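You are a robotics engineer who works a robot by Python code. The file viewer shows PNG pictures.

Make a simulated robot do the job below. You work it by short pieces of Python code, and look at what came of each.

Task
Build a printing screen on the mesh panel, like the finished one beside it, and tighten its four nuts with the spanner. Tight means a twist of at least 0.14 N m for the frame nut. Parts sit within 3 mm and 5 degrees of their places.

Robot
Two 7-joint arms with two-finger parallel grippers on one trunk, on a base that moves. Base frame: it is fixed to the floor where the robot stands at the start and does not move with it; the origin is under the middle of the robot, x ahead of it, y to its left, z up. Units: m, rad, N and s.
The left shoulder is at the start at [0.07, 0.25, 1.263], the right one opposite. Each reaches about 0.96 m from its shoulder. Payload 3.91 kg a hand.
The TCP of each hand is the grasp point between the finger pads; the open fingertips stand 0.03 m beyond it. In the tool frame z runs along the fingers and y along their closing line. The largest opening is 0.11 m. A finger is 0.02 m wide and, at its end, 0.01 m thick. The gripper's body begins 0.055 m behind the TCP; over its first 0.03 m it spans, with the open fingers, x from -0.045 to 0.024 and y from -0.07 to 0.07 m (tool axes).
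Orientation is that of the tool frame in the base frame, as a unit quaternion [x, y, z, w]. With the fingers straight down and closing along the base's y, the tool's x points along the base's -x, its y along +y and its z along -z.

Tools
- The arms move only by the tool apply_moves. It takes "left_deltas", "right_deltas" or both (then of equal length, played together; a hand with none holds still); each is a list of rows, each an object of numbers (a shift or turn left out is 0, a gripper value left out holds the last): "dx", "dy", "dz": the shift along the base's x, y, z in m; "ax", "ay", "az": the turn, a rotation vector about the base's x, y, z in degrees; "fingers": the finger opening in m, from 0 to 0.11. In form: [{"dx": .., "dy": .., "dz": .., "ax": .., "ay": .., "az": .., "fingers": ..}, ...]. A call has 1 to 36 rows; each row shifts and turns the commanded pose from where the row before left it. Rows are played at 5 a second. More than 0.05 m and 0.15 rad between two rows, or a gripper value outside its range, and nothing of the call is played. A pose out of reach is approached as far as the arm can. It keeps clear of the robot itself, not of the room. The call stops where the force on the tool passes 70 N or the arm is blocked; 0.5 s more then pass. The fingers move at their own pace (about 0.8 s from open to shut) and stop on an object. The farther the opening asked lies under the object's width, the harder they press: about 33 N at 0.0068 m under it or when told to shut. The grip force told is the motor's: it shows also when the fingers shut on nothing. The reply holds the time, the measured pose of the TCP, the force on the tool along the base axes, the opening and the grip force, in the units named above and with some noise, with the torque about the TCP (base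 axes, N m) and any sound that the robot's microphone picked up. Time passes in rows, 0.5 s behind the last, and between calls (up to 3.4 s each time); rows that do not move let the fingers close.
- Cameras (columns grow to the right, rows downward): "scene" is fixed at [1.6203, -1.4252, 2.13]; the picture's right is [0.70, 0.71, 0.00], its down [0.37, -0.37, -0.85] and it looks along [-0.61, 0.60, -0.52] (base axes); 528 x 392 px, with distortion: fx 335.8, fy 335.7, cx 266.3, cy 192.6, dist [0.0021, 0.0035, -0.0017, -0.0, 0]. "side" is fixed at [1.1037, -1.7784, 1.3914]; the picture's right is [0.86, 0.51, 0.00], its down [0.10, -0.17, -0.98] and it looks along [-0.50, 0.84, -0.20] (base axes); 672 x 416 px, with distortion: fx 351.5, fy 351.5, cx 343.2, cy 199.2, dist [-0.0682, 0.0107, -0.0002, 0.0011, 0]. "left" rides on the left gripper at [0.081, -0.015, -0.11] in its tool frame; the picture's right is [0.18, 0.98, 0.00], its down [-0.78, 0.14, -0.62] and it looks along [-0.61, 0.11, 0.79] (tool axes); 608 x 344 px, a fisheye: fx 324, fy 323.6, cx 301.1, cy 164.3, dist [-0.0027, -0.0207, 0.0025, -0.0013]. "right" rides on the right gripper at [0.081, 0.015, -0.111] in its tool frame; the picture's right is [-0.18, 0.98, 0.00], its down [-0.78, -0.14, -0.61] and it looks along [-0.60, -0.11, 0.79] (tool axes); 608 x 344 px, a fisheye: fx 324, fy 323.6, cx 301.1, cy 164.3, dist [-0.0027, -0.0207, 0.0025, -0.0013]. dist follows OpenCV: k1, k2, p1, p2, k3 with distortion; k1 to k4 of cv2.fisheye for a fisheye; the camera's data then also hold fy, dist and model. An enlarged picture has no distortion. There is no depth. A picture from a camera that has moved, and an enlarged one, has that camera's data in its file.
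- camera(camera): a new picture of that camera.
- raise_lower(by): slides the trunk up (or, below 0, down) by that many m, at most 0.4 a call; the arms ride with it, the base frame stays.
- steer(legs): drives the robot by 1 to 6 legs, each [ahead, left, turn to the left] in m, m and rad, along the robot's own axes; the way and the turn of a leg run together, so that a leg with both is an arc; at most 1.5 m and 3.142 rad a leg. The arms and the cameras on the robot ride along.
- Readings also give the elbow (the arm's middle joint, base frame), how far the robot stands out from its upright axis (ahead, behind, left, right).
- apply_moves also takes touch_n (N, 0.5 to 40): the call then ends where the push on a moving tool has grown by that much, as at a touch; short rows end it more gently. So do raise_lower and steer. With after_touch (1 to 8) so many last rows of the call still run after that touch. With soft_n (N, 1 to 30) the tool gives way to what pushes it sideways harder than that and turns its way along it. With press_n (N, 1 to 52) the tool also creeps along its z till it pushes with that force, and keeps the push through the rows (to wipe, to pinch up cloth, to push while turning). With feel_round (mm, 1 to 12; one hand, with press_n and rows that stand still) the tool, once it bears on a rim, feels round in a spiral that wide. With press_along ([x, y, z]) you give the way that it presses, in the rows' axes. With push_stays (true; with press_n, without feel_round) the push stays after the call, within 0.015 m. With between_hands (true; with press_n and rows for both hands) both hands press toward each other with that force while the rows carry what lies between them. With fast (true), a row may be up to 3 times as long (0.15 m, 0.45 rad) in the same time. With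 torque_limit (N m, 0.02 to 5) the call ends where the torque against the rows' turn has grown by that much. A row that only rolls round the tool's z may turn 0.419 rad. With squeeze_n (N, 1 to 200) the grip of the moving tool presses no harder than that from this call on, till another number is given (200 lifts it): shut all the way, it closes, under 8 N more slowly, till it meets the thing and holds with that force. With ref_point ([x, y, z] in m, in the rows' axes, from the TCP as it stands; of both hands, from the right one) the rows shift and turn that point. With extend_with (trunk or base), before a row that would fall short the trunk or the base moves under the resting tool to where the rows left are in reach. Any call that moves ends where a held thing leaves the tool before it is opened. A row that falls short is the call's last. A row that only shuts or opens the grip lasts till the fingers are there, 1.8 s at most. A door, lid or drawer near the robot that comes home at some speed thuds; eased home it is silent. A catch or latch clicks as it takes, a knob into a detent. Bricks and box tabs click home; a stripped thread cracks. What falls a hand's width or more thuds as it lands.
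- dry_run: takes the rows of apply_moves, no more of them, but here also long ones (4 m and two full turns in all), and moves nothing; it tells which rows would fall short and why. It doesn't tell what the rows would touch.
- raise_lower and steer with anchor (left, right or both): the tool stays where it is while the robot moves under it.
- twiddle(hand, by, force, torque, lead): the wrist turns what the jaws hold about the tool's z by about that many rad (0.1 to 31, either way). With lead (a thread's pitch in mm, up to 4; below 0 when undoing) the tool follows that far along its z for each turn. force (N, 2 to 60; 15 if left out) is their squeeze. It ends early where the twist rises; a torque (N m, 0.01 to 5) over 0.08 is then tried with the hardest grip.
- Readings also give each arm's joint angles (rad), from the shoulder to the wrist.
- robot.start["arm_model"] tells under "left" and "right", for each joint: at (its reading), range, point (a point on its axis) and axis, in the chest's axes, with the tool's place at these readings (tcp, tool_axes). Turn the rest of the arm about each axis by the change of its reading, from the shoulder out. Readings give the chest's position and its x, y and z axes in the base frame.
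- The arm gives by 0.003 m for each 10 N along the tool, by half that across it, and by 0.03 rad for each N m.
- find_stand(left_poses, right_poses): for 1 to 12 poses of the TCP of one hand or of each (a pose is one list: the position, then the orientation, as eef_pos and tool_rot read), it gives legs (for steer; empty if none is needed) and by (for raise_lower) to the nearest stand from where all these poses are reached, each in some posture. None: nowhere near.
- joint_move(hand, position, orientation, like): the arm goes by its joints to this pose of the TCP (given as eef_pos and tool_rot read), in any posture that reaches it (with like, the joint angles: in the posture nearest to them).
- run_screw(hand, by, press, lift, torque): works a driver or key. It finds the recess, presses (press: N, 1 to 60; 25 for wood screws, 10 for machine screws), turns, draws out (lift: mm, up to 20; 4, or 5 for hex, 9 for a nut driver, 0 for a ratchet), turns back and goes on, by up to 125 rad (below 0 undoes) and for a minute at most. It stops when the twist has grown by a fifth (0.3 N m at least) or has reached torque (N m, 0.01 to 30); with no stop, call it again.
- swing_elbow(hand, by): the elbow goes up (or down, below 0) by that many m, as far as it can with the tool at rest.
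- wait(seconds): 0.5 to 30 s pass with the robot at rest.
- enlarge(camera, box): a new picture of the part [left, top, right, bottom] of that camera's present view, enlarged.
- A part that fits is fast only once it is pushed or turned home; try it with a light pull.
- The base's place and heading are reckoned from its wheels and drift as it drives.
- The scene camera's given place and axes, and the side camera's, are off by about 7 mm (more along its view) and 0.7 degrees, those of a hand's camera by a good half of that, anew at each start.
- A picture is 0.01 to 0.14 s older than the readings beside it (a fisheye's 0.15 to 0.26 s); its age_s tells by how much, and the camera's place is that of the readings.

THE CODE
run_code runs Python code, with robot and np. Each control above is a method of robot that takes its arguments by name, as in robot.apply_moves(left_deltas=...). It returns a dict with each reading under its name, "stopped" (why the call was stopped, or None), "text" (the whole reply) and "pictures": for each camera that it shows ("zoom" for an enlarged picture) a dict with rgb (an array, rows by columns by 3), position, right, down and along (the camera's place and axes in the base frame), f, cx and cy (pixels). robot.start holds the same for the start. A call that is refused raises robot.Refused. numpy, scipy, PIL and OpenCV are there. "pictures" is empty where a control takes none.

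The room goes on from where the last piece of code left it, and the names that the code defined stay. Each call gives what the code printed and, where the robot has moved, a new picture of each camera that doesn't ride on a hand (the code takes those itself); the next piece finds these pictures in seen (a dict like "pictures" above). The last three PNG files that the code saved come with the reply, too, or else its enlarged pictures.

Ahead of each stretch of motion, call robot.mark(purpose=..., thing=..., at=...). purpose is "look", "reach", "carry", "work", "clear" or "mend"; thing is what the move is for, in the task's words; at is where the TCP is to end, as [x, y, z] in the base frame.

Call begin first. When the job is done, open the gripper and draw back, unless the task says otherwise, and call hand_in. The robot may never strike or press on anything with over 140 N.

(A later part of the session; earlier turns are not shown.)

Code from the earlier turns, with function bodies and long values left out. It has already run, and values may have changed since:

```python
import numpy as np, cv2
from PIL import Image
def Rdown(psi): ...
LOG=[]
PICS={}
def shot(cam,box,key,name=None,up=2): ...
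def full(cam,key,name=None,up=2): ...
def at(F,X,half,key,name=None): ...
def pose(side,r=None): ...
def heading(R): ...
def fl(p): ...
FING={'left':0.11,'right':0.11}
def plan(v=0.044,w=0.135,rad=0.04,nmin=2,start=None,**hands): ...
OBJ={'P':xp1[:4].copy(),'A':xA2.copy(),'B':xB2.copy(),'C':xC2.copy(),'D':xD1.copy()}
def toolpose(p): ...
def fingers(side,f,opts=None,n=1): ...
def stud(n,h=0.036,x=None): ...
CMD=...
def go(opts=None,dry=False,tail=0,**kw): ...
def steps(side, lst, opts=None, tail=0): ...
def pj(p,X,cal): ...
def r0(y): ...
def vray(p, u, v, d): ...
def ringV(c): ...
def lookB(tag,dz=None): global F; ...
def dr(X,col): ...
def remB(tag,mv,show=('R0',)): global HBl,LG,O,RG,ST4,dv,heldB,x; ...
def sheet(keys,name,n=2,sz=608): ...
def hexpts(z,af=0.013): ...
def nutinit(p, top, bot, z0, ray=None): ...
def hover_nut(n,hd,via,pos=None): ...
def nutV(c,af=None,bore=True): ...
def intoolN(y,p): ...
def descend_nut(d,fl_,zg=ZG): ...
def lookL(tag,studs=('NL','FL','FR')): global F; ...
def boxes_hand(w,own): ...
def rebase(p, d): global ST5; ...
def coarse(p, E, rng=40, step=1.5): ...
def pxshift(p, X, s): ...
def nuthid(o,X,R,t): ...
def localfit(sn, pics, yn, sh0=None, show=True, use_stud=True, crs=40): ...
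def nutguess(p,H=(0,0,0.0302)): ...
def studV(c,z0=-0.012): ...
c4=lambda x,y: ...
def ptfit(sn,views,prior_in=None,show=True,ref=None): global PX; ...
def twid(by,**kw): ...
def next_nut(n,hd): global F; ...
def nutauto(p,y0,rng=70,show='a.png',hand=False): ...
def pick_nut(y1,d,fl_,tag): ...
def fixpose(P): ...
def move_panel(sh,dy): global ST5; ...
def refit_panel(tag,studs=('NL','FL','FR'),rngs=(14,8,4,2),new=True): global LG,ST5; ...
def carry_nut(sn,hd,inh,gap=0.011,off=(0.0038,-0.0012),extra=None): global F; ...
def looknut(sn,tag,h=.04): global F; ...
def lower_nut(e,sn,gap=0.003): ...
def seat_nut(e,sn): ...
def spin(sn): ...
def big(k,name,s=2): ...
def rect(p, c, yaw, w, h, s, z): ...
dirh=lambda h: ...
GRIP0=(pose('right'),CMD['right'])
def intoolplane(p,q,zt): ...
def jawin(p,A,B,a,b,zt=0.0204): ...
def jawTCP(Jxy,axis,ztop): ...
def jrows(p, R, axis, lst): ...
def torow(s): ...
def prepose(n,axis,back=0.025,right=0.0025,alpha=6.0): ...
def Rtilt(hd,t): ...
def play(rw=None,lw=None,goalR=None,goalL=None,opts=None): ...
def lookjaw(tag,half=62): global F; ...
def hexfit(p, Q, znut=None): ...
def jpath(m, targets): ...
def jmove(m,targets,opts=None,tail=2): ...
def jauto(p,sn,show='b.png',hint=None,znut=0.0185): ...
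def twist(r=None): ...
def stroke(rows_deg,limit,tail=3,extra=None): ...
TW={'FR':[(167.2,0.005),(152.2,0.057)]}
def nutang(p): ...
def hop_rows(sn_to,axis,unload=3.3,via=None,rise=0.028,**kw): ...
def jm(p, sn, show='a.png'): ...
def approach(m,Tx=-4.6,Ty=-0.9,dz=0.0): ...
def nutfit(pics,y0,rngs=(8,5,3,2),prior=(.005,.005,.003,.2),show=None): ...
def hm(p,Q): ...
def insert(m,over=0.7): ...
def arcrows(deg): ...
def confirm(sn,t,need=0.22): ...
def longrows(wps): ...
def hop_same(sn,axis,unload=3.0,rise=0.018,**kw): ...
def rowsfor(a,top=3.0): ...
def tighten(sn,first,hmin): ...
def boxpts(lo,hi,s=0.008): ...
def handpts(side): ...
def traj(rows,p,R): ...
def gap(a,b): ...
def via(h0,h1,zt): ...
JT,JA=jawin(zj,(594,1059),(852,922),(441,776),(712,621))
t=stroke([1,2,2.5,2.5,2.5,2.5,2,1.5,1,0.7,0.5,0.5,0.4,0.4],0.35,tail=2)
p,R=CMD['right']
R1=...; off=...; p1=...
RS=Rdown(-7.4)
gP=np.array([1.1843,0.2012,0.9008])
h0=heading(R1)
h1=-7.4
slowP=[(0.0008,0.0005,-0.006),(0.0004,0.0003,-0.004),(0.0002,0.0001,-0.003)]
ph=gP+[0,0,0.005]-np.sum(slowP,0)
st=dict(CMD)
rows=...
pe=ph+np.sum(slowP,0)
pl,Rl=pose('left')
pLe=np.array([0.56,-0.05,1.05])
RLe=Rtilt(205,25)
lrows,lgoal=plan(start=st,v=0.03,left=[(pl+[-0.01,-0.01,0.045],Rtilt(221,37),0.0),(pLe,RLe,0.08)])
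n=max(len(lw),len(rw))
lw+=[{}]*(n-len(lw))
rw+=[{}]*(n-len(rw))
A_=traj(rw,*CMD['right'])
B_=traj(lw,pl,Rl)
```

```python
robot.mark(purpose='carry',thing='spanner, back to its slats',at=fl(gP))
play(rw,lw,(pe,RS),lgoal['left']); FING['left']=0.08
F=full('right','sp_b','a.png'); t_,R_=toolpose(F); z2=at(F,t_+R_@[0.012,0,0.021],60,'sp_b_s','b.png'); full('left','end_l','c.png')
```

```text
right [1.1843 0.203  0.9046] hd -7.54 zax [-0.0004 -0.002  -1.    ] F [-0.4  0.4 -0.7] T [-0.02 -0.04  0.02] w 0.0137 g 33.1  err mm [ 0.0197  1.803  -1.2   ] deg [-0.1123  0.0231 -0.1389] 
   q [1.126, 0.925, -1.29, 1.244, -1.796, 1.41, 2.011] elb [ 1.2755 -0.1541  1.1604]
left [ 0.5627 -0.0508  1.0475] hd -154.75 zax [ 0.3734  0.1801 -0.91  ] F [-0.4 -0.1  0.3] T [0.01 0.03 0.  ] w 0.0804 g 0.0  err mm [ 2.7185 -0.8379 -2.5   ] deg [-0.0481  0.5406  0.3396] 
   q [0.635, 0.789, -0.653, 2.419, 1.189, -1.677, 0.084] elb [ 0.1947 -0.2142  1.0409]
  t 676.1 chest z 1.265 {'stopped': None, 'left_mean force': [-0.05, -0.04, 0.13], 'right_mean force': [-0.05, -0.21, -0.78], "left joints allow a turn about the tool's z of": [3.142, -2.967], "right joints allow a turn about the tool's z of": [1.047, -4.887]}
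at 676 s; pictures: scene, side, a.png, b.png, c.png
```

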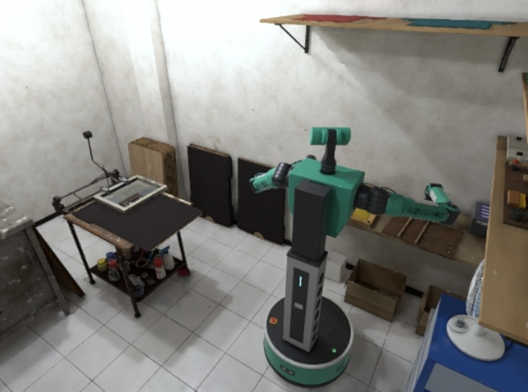

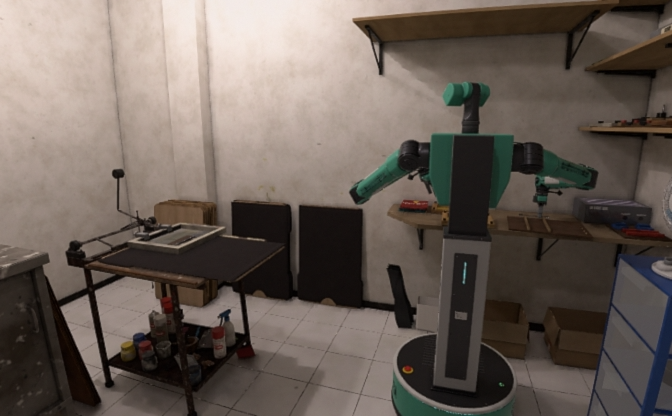

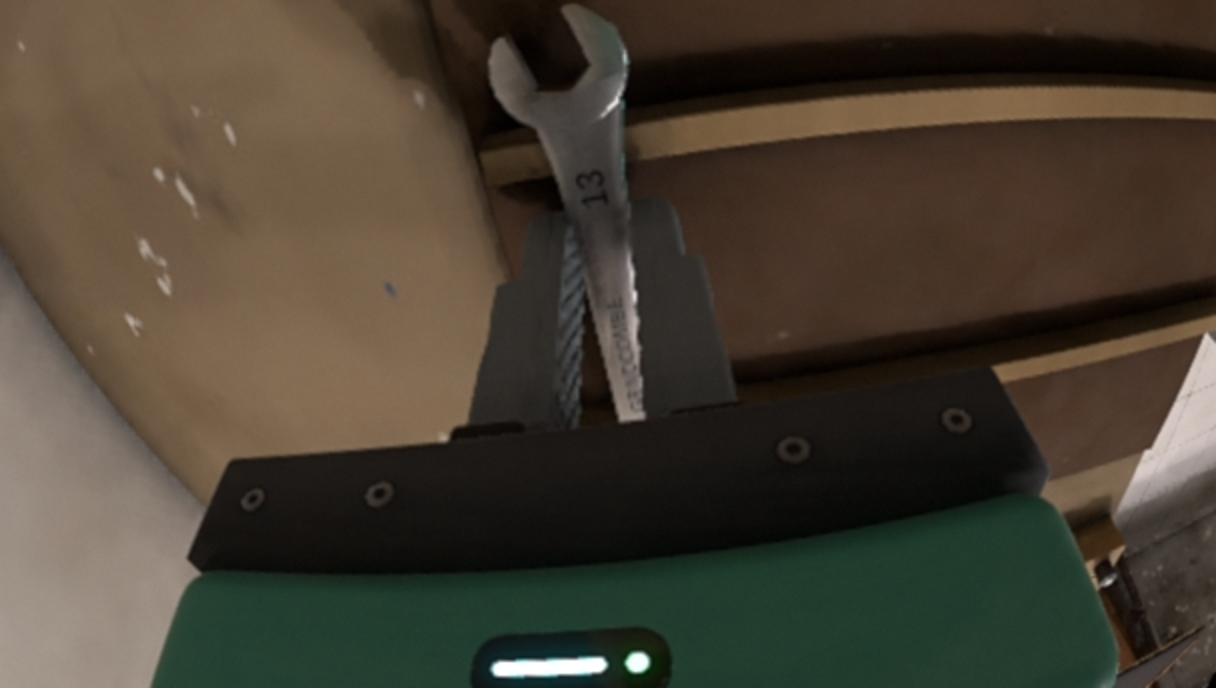

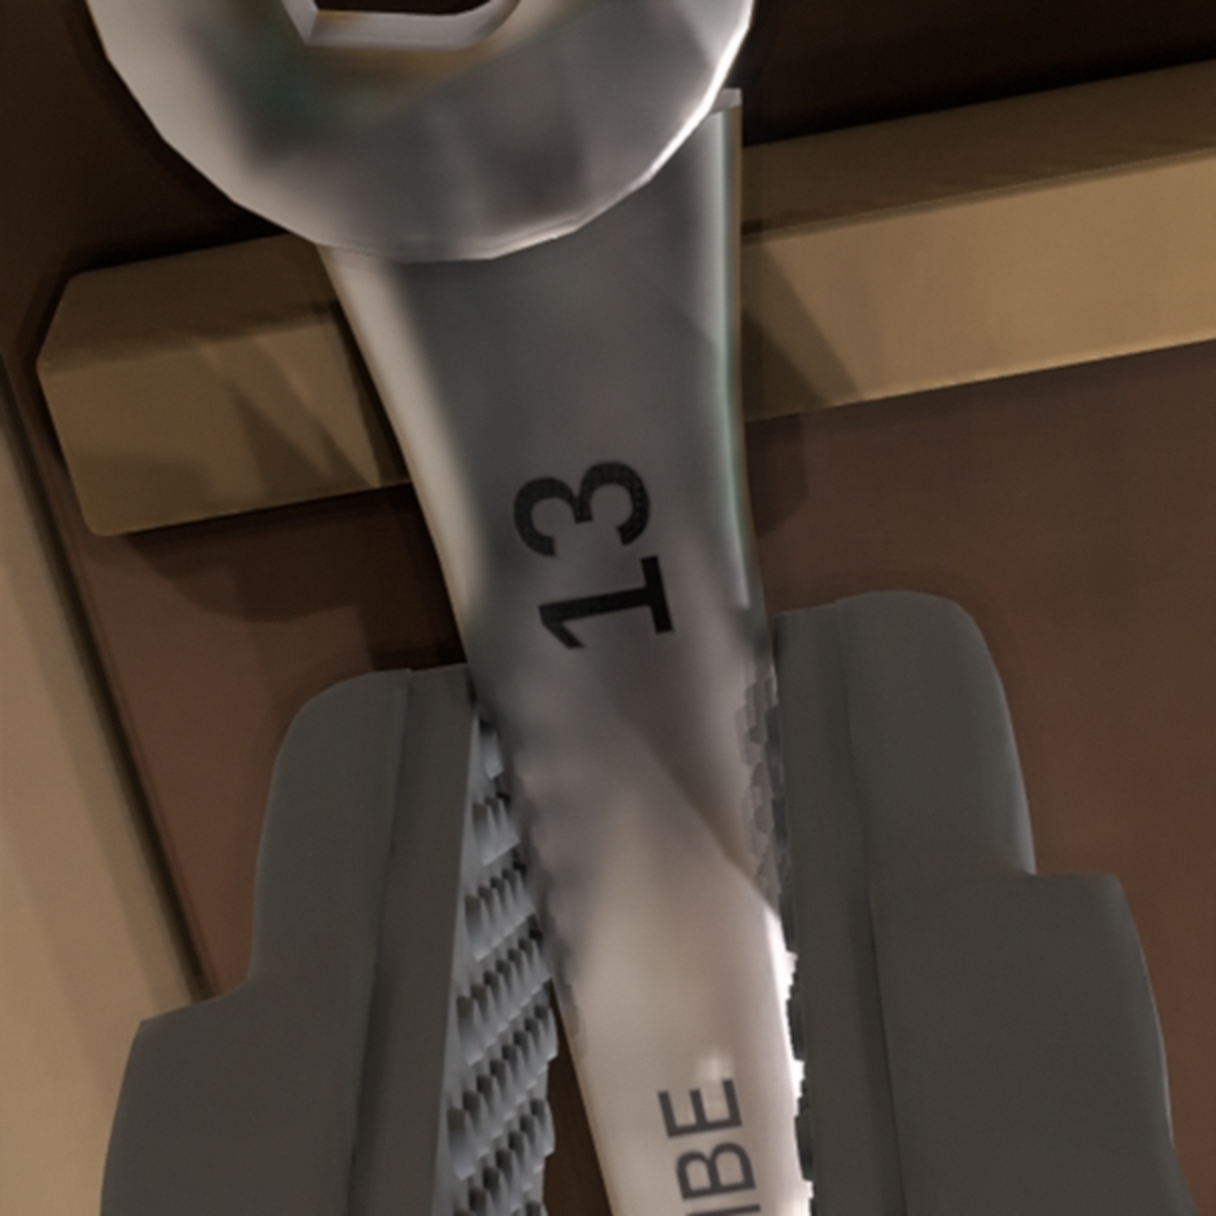

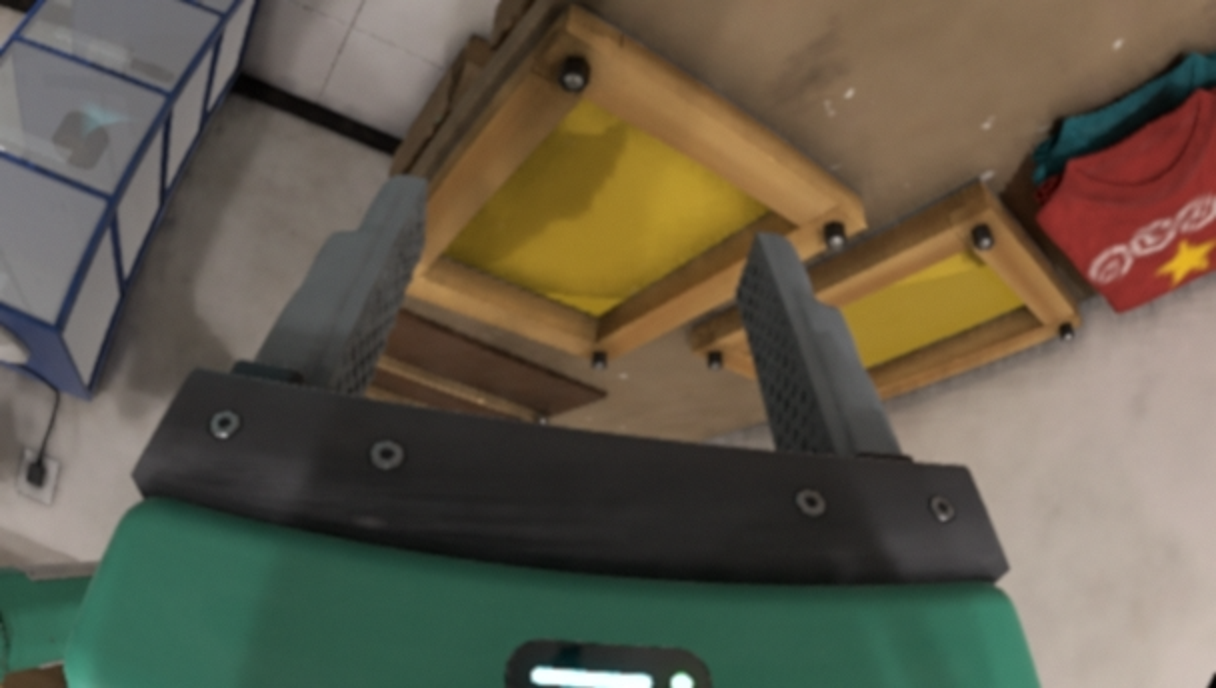

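```python
r=steps('right',[(0,-0.0004,-0.0015),(0,-0.0004,-0.0012),(0,-0.0002,-0.001)]+[(0,0,-0.0008)]*5,opts=dict(touch_n=2.5),tail=1)
F=full('right','sp_d'); t_,R_=toolpose(F); z2=at(F,t_+R_@[0.012,0,0.021],60,'sp_d_s','b.png')
```

```text
right [1.1844 0.2019 0.9   ] hd -7.54 zax [ 0.0016 -0.0024 -1.    ] F [-0.2  1.2  0.4] T [ 0.02 -0.02  0.05] w 0.0137 g 33.3  err mm [0.1323 1.7319 1.9   ] deg [-0.1353 -0.0892 -0.1389] 
   q [1.119, 0.927, -1.29, 1.246, -1.799, 1.403, 2.012] elb [ 1.2782 -0.1547  1.1585]
  t 677.8 chest z 1.265 {'stopped': "stopped in row 6 (right hand): the force on the tool changed by as much as was asked; the commanded pose now lies on the row's line, as far along as the tool got", "right joints allow a turn about the tool's z of": [1.047, -4.887], 'stopped in row 6 (right hand)': "the force on the tool changed by as much as was asked; the commanded pose now lies on the row's line, as far along as the tool got"}
at 678 s; pictures: scene, side, b.png
```

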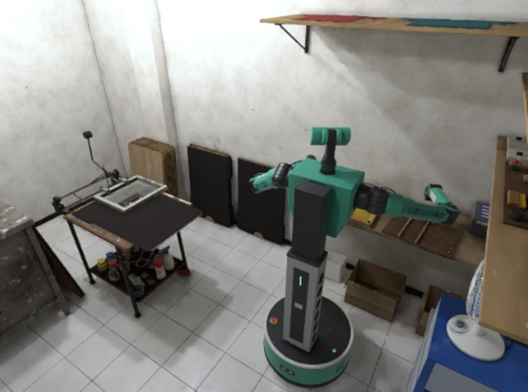

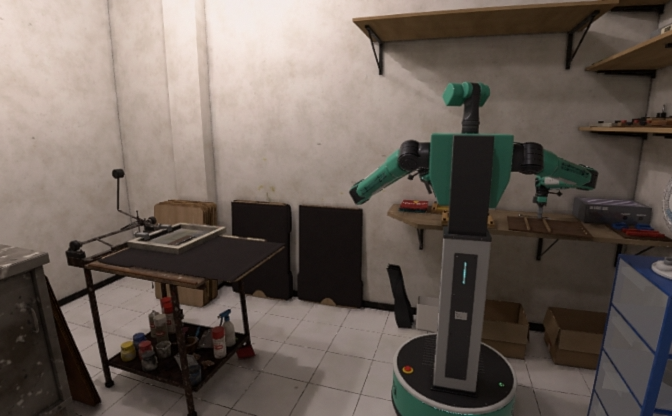

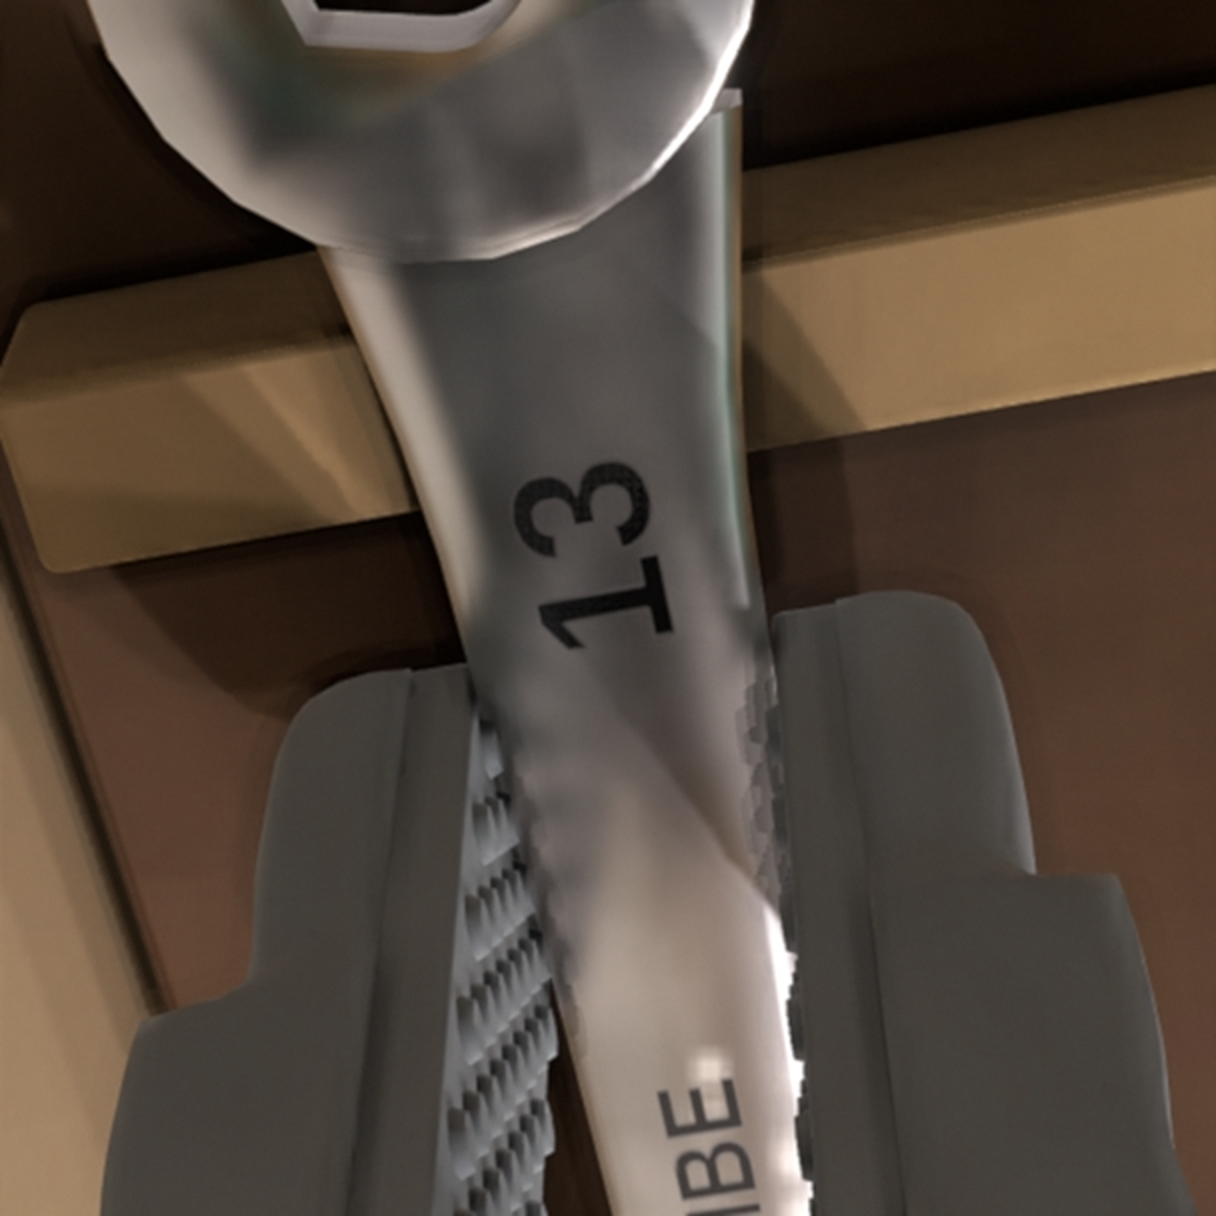

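```python
pRe=np.array([1.12,0.04,1.07]); RRe=Rtilt(-7.4,20)
robot.mark(purpose='clear',thing='spanner',at=fl(pRe))
fingers('right',0.04,n=1)
p,R=CMD['right']
steps('right',[(0,0,0.004),(0,0,0.012),(0,-0.002,0.018)],tail=0)
F=full('right','sp_e','a.png')
go(right=[(p+[-0.005,-0.02,0.08],Rtilt(-7.4,3),0.06),(pRe,RRe,0.08)],tail=2)
F=full('right','end_r','b.png'); c=np.array([*OBJ['P'][:2],0.877]); at(F,c,105,'end_rz','c.png')
```

```text
right [1.1848 0.2014 0.8996] hd -7.42 zax [ 0.0012 -0.0043 -1.    ] F [-0.2  0.2 -0.3] T [-0.    0.03 -0.02] w 0.0397 g 0.1  
   q [1.119, 0.927, -1.29, 1.246, -1.798, 1.403, 2.012] elb [ 1.2782 -0.1547  1.1585]
  t 678.4 chest z 1.265 {'stopped': None, 'left_mean force': [0.0, -0.3, 0.15], 'right_mean force': [0.02, 0.2, 0.55], "right joints allow a turn about the tool's z of": [1.047, -4.887]}
right [1.1854 0.1996 0.9351] hd -7.54 zax [-0.0004 -0.002  -1.    ] F [-1.   0.3  0.2] T [-0.02 -0.   -0.02] w 0.0397 g 0.1  err mm [ 0.995  -0.3601  1.1   ] deg [ 0.0232  0.1123 -0.0001] 
   q [1.159, 0.953, -1.274, 1.29, -1.785, 1.463, 2.025] elb [ 1.284  -0.1582  1.1728]
  t 679.4 chest z 1.265 {'stopped': None, "right joints allow a turn about the tool's z of": [0.873, -4.887]}
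right [1.1198 0.0389 1.0708] hd -7.63 zax [-0.336   0.0476 -0.9406] F [-0.8  0.9  0.1] T [-0.03 -0.    0.  ] w 0.0802 g 0.1  err mm [-0.2081 -1.1286  0.8   ] deg [ 0.1182 -0.1774 -0.2784] 
   q [1.103, 1.379, -1.08, 1.946, -1.377, 1.407, 2.244] elb [ 1.3609 -0.2986  1.2347]
  t 681.5 chest z 1.2656 {'stopped': None, 'left_mean force': [-0.17, 0.39, -0.01], 'right_mean force': [0.19, -0.49, 0.21], "right joints allow a turn about the tool's z of": [0.698, -5.236]}
at 682 s; pictures: scene, side, a.png, b.png, c.png
```

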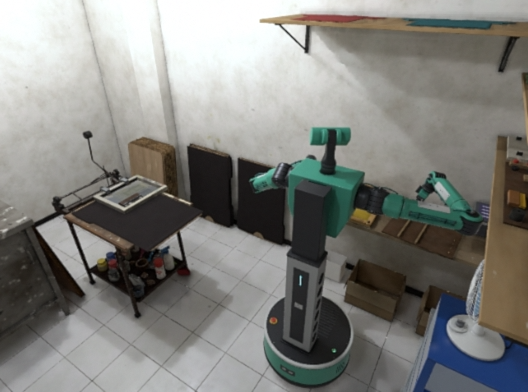

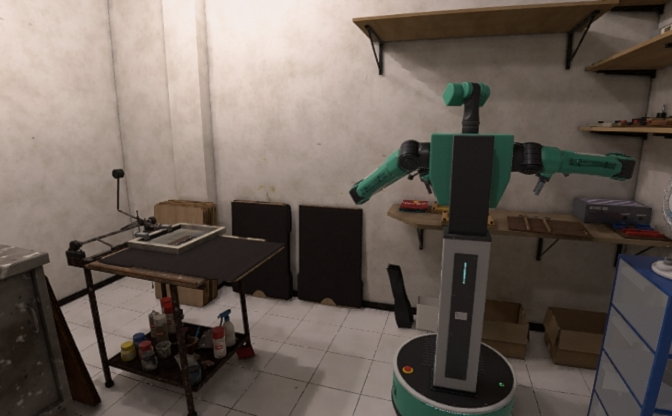

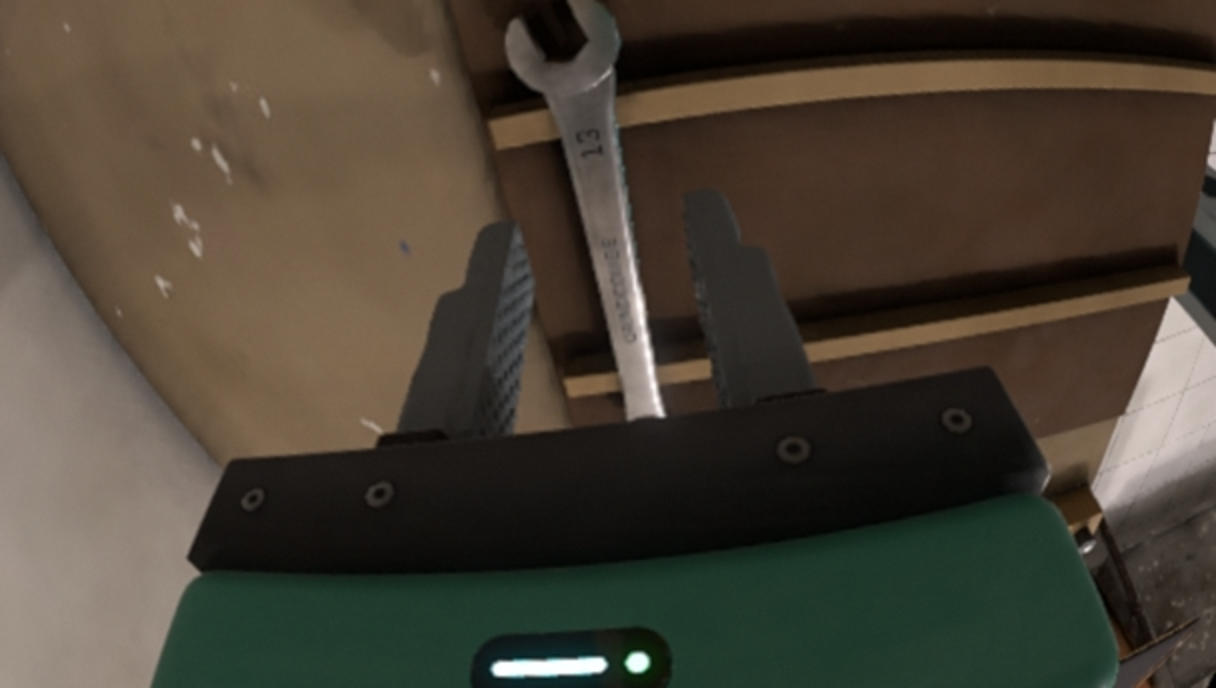

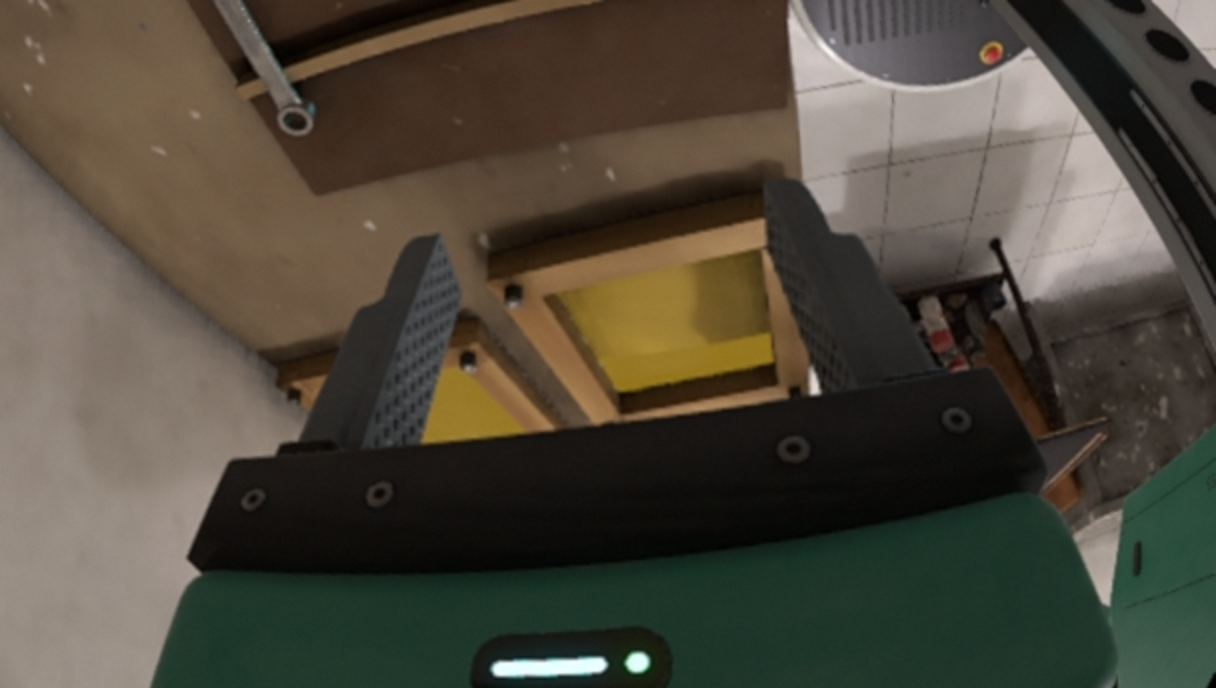

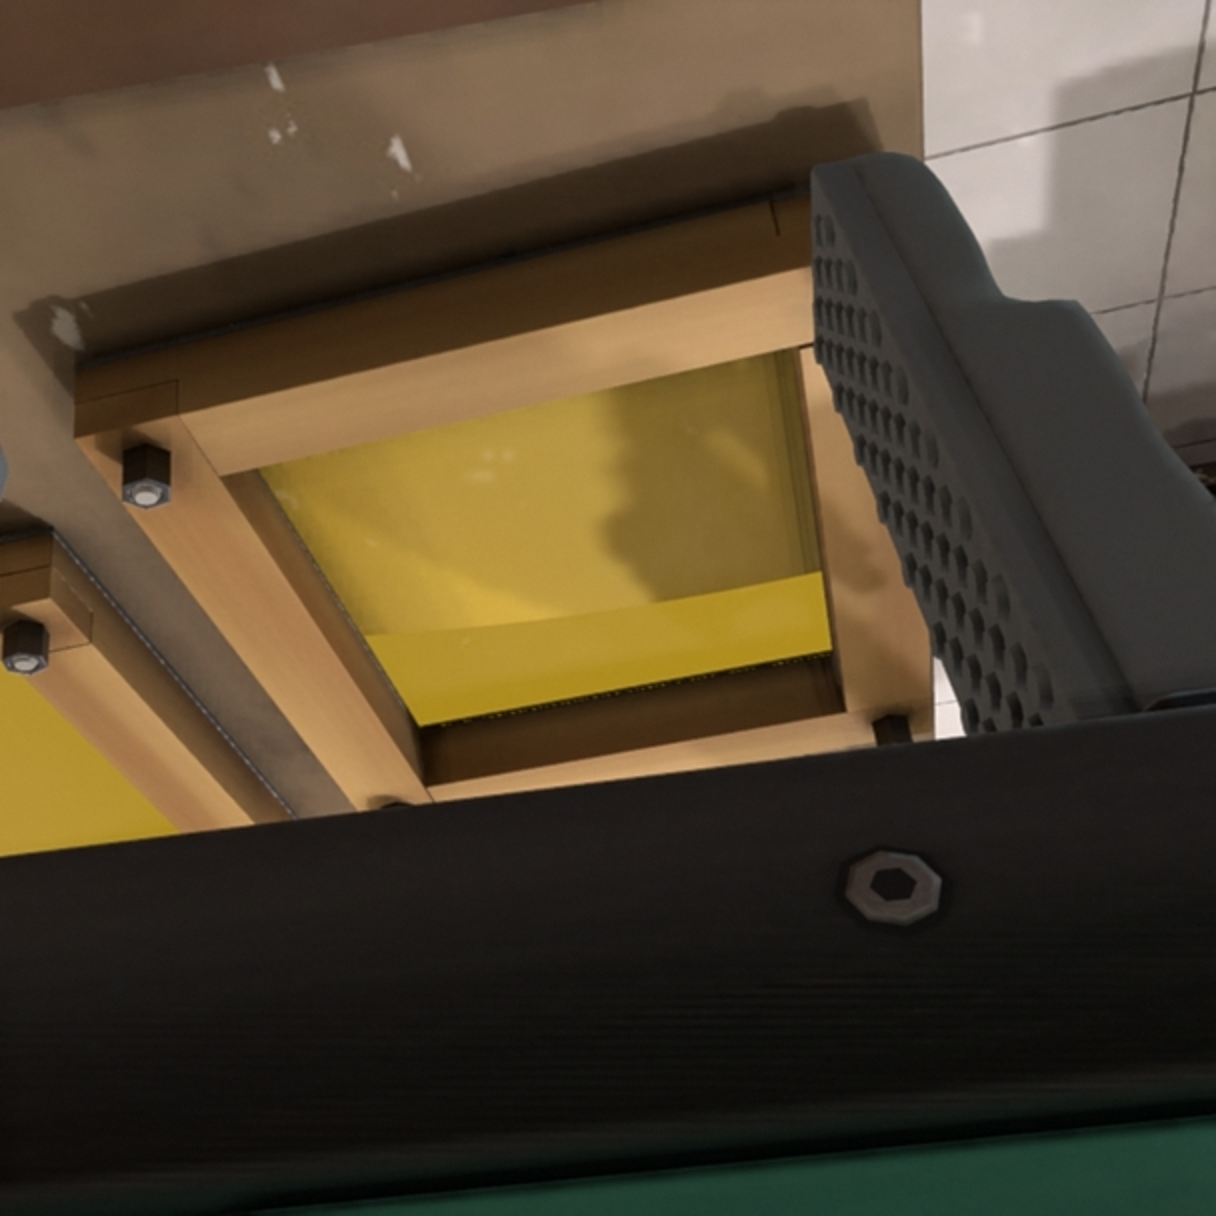

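```python
F=full('left','fin_l'); P_=[at(F,stud(n,.028),22,'fin_'+n) for n in ('NL','FL','FR')]
Fr=full('right','fin_r'); P_.append(at(Fr,stud('FR',.028),20,'fin_rFR')); P_.append(at(Fr,[0.823,0.237,0.88],20,'fin_rM')); P_.append(at(F,[0.574,0.24,0.88],22,'fin_lM'))
sheet(P_,'a.png',n=3,sz=520)
shot('scene',[345,195,455,260],'fin_sc','b.png')
p=PICS['v1_panel']; im=cv2.resize(p['rgb'],None,fx=2,fy=2,interpolation=cv2.INTER_CUBIC)
for n in ('NL','NR','FL','FR'):
    q=pj(p,stud(n,.037),None); cv2.circle(im,(int(q[0]),int(q[1])),5,(0,255,255),-1)
Image.fromarray(im).save('c.png')
print({k:[round(float(t),2) for _,t in v][-2:] for k,v in TW.items()}, [ (L_['time'],w) for L_ in LOG for w in ('crack','thud','bump') if w in L_['text'].lower()])
```

```text
{'FR': [0.22, 0.29], 'NR': [0.23, 0.23], 'NL': [0.51, 0.5], 'FL': [0.17, 0.26]} []
at 682 s; pictures: a.png, b.png, c.png
```

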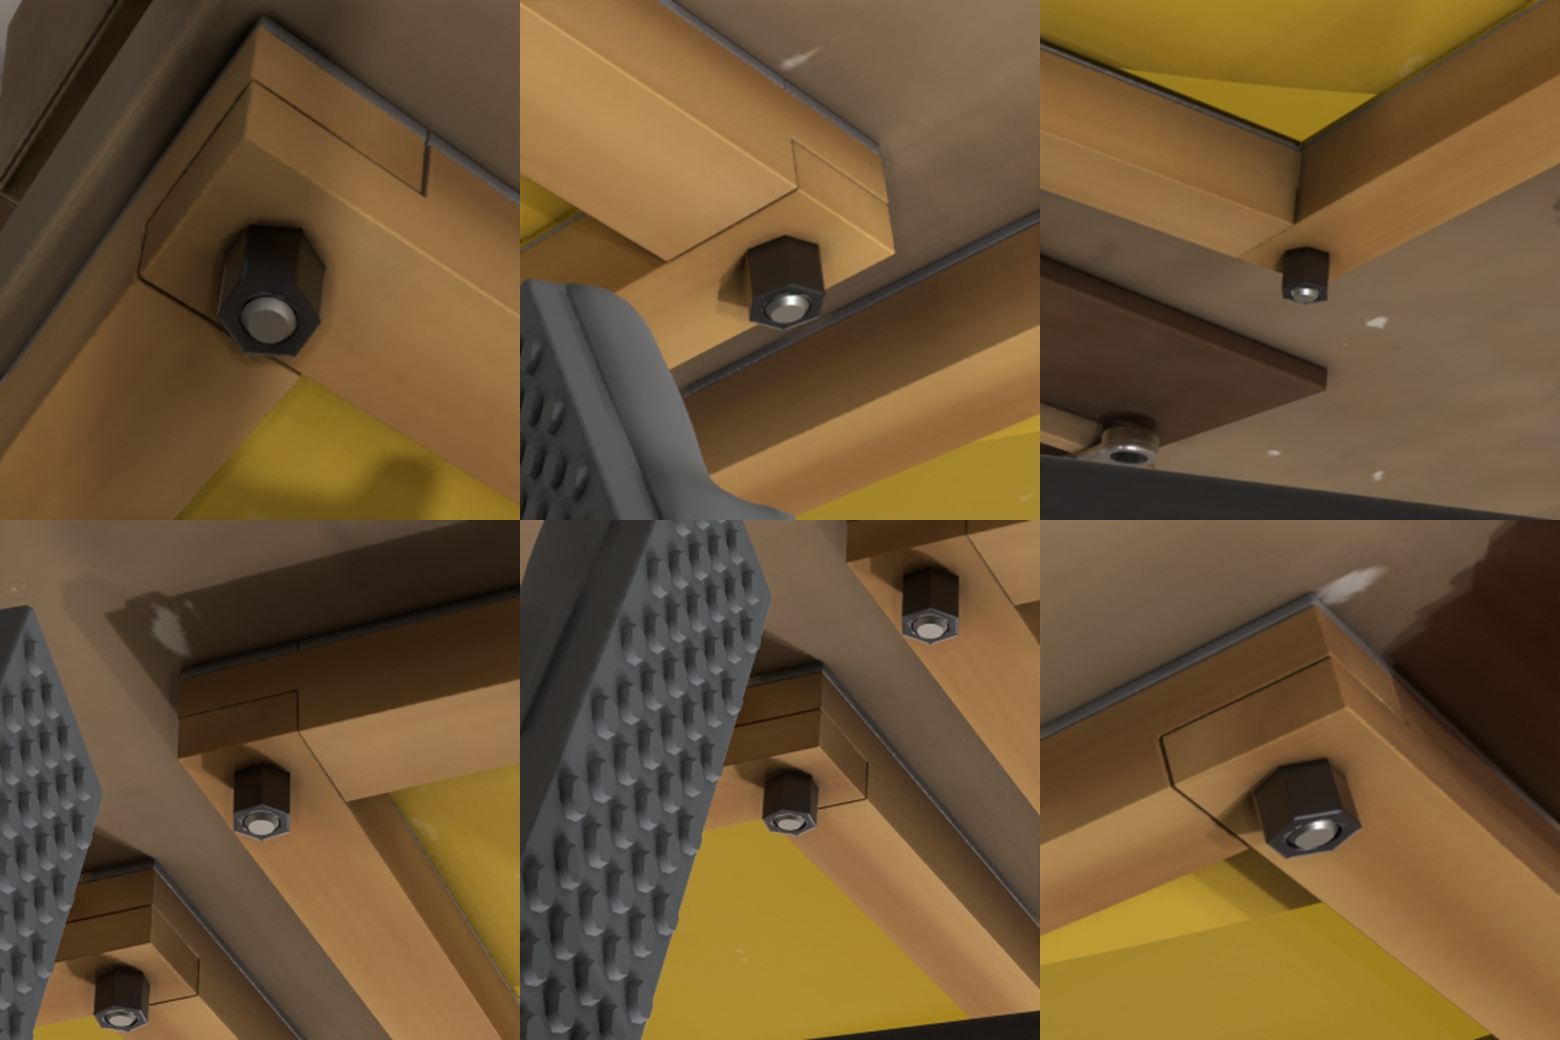

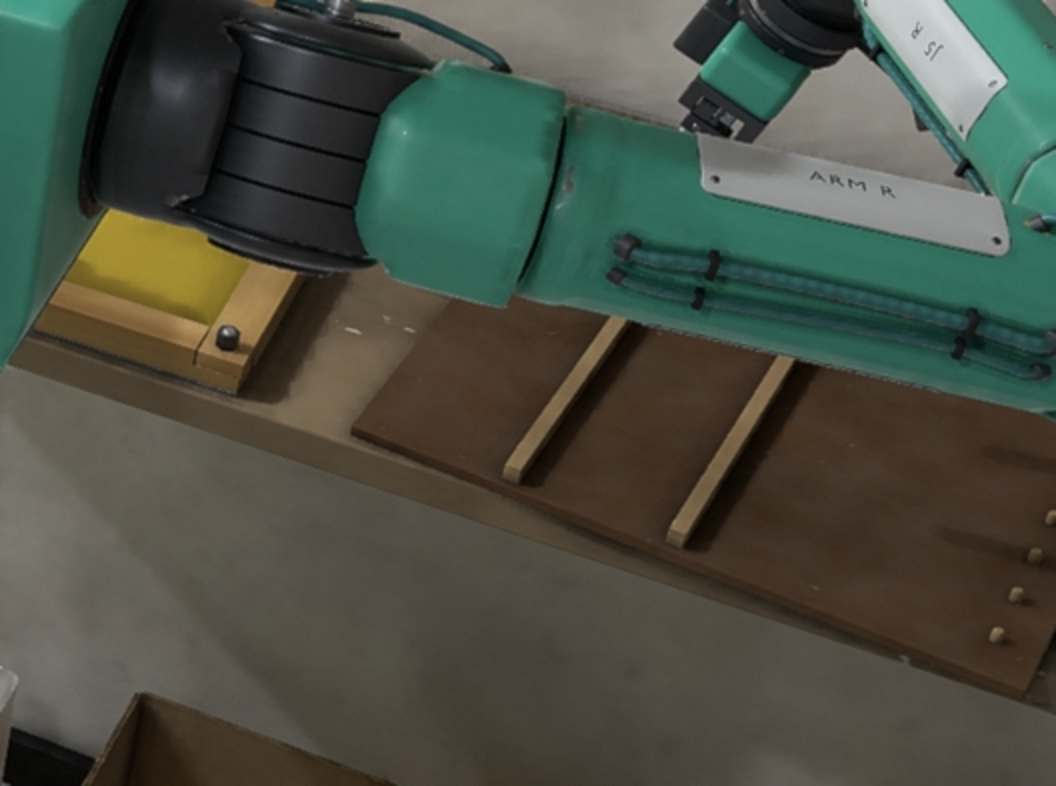

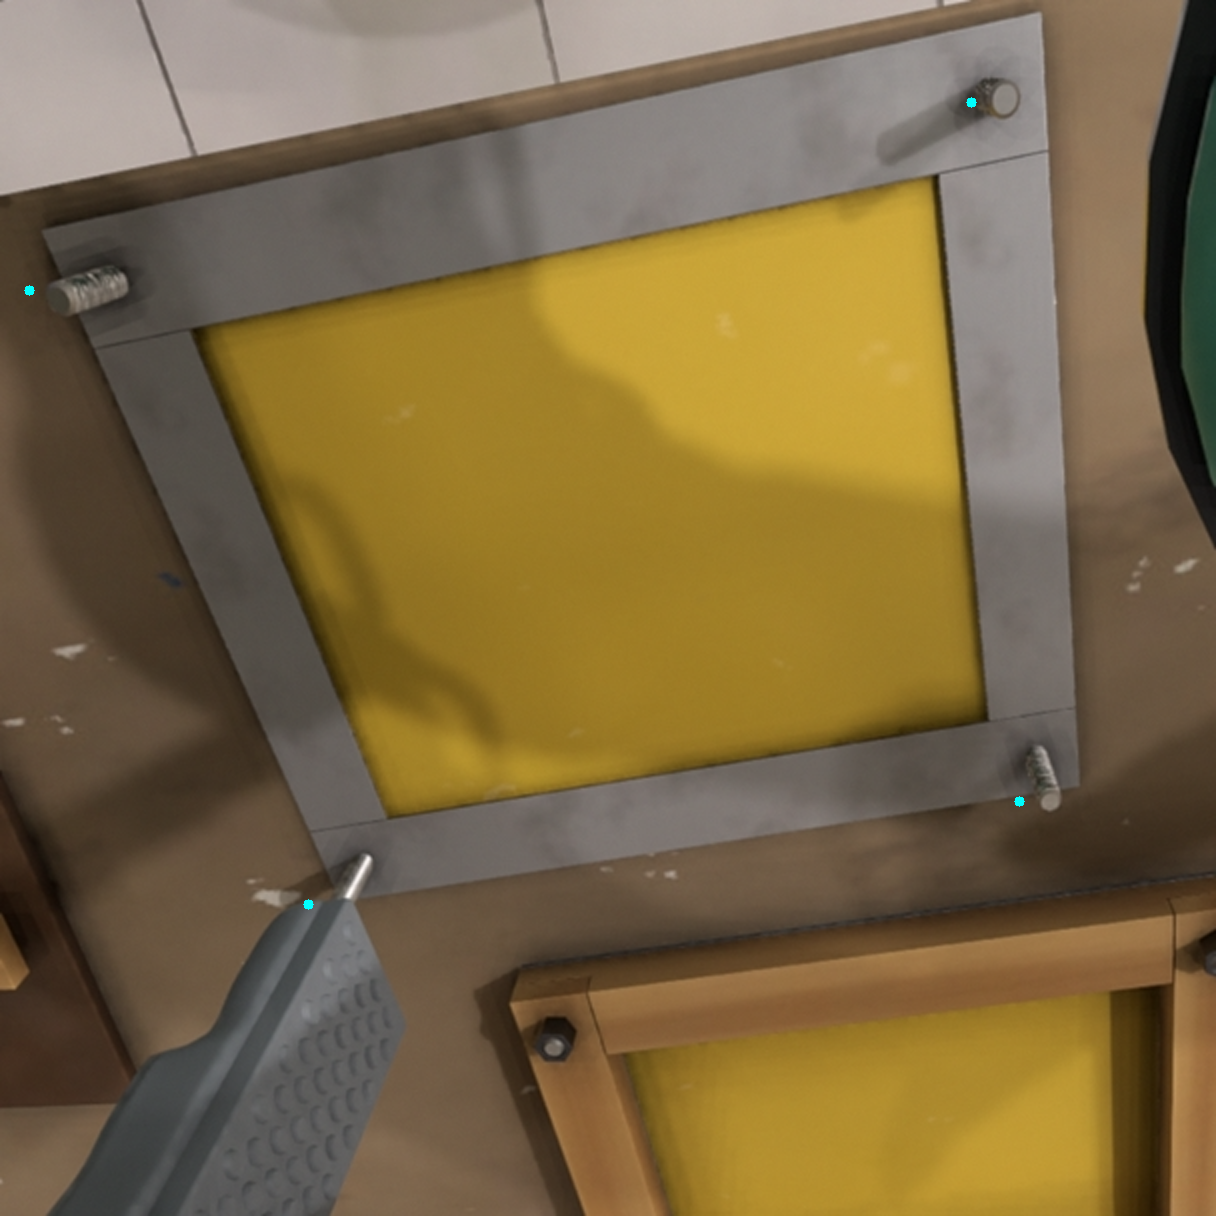

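Request:
hand_in()

```text
Handed in.
```

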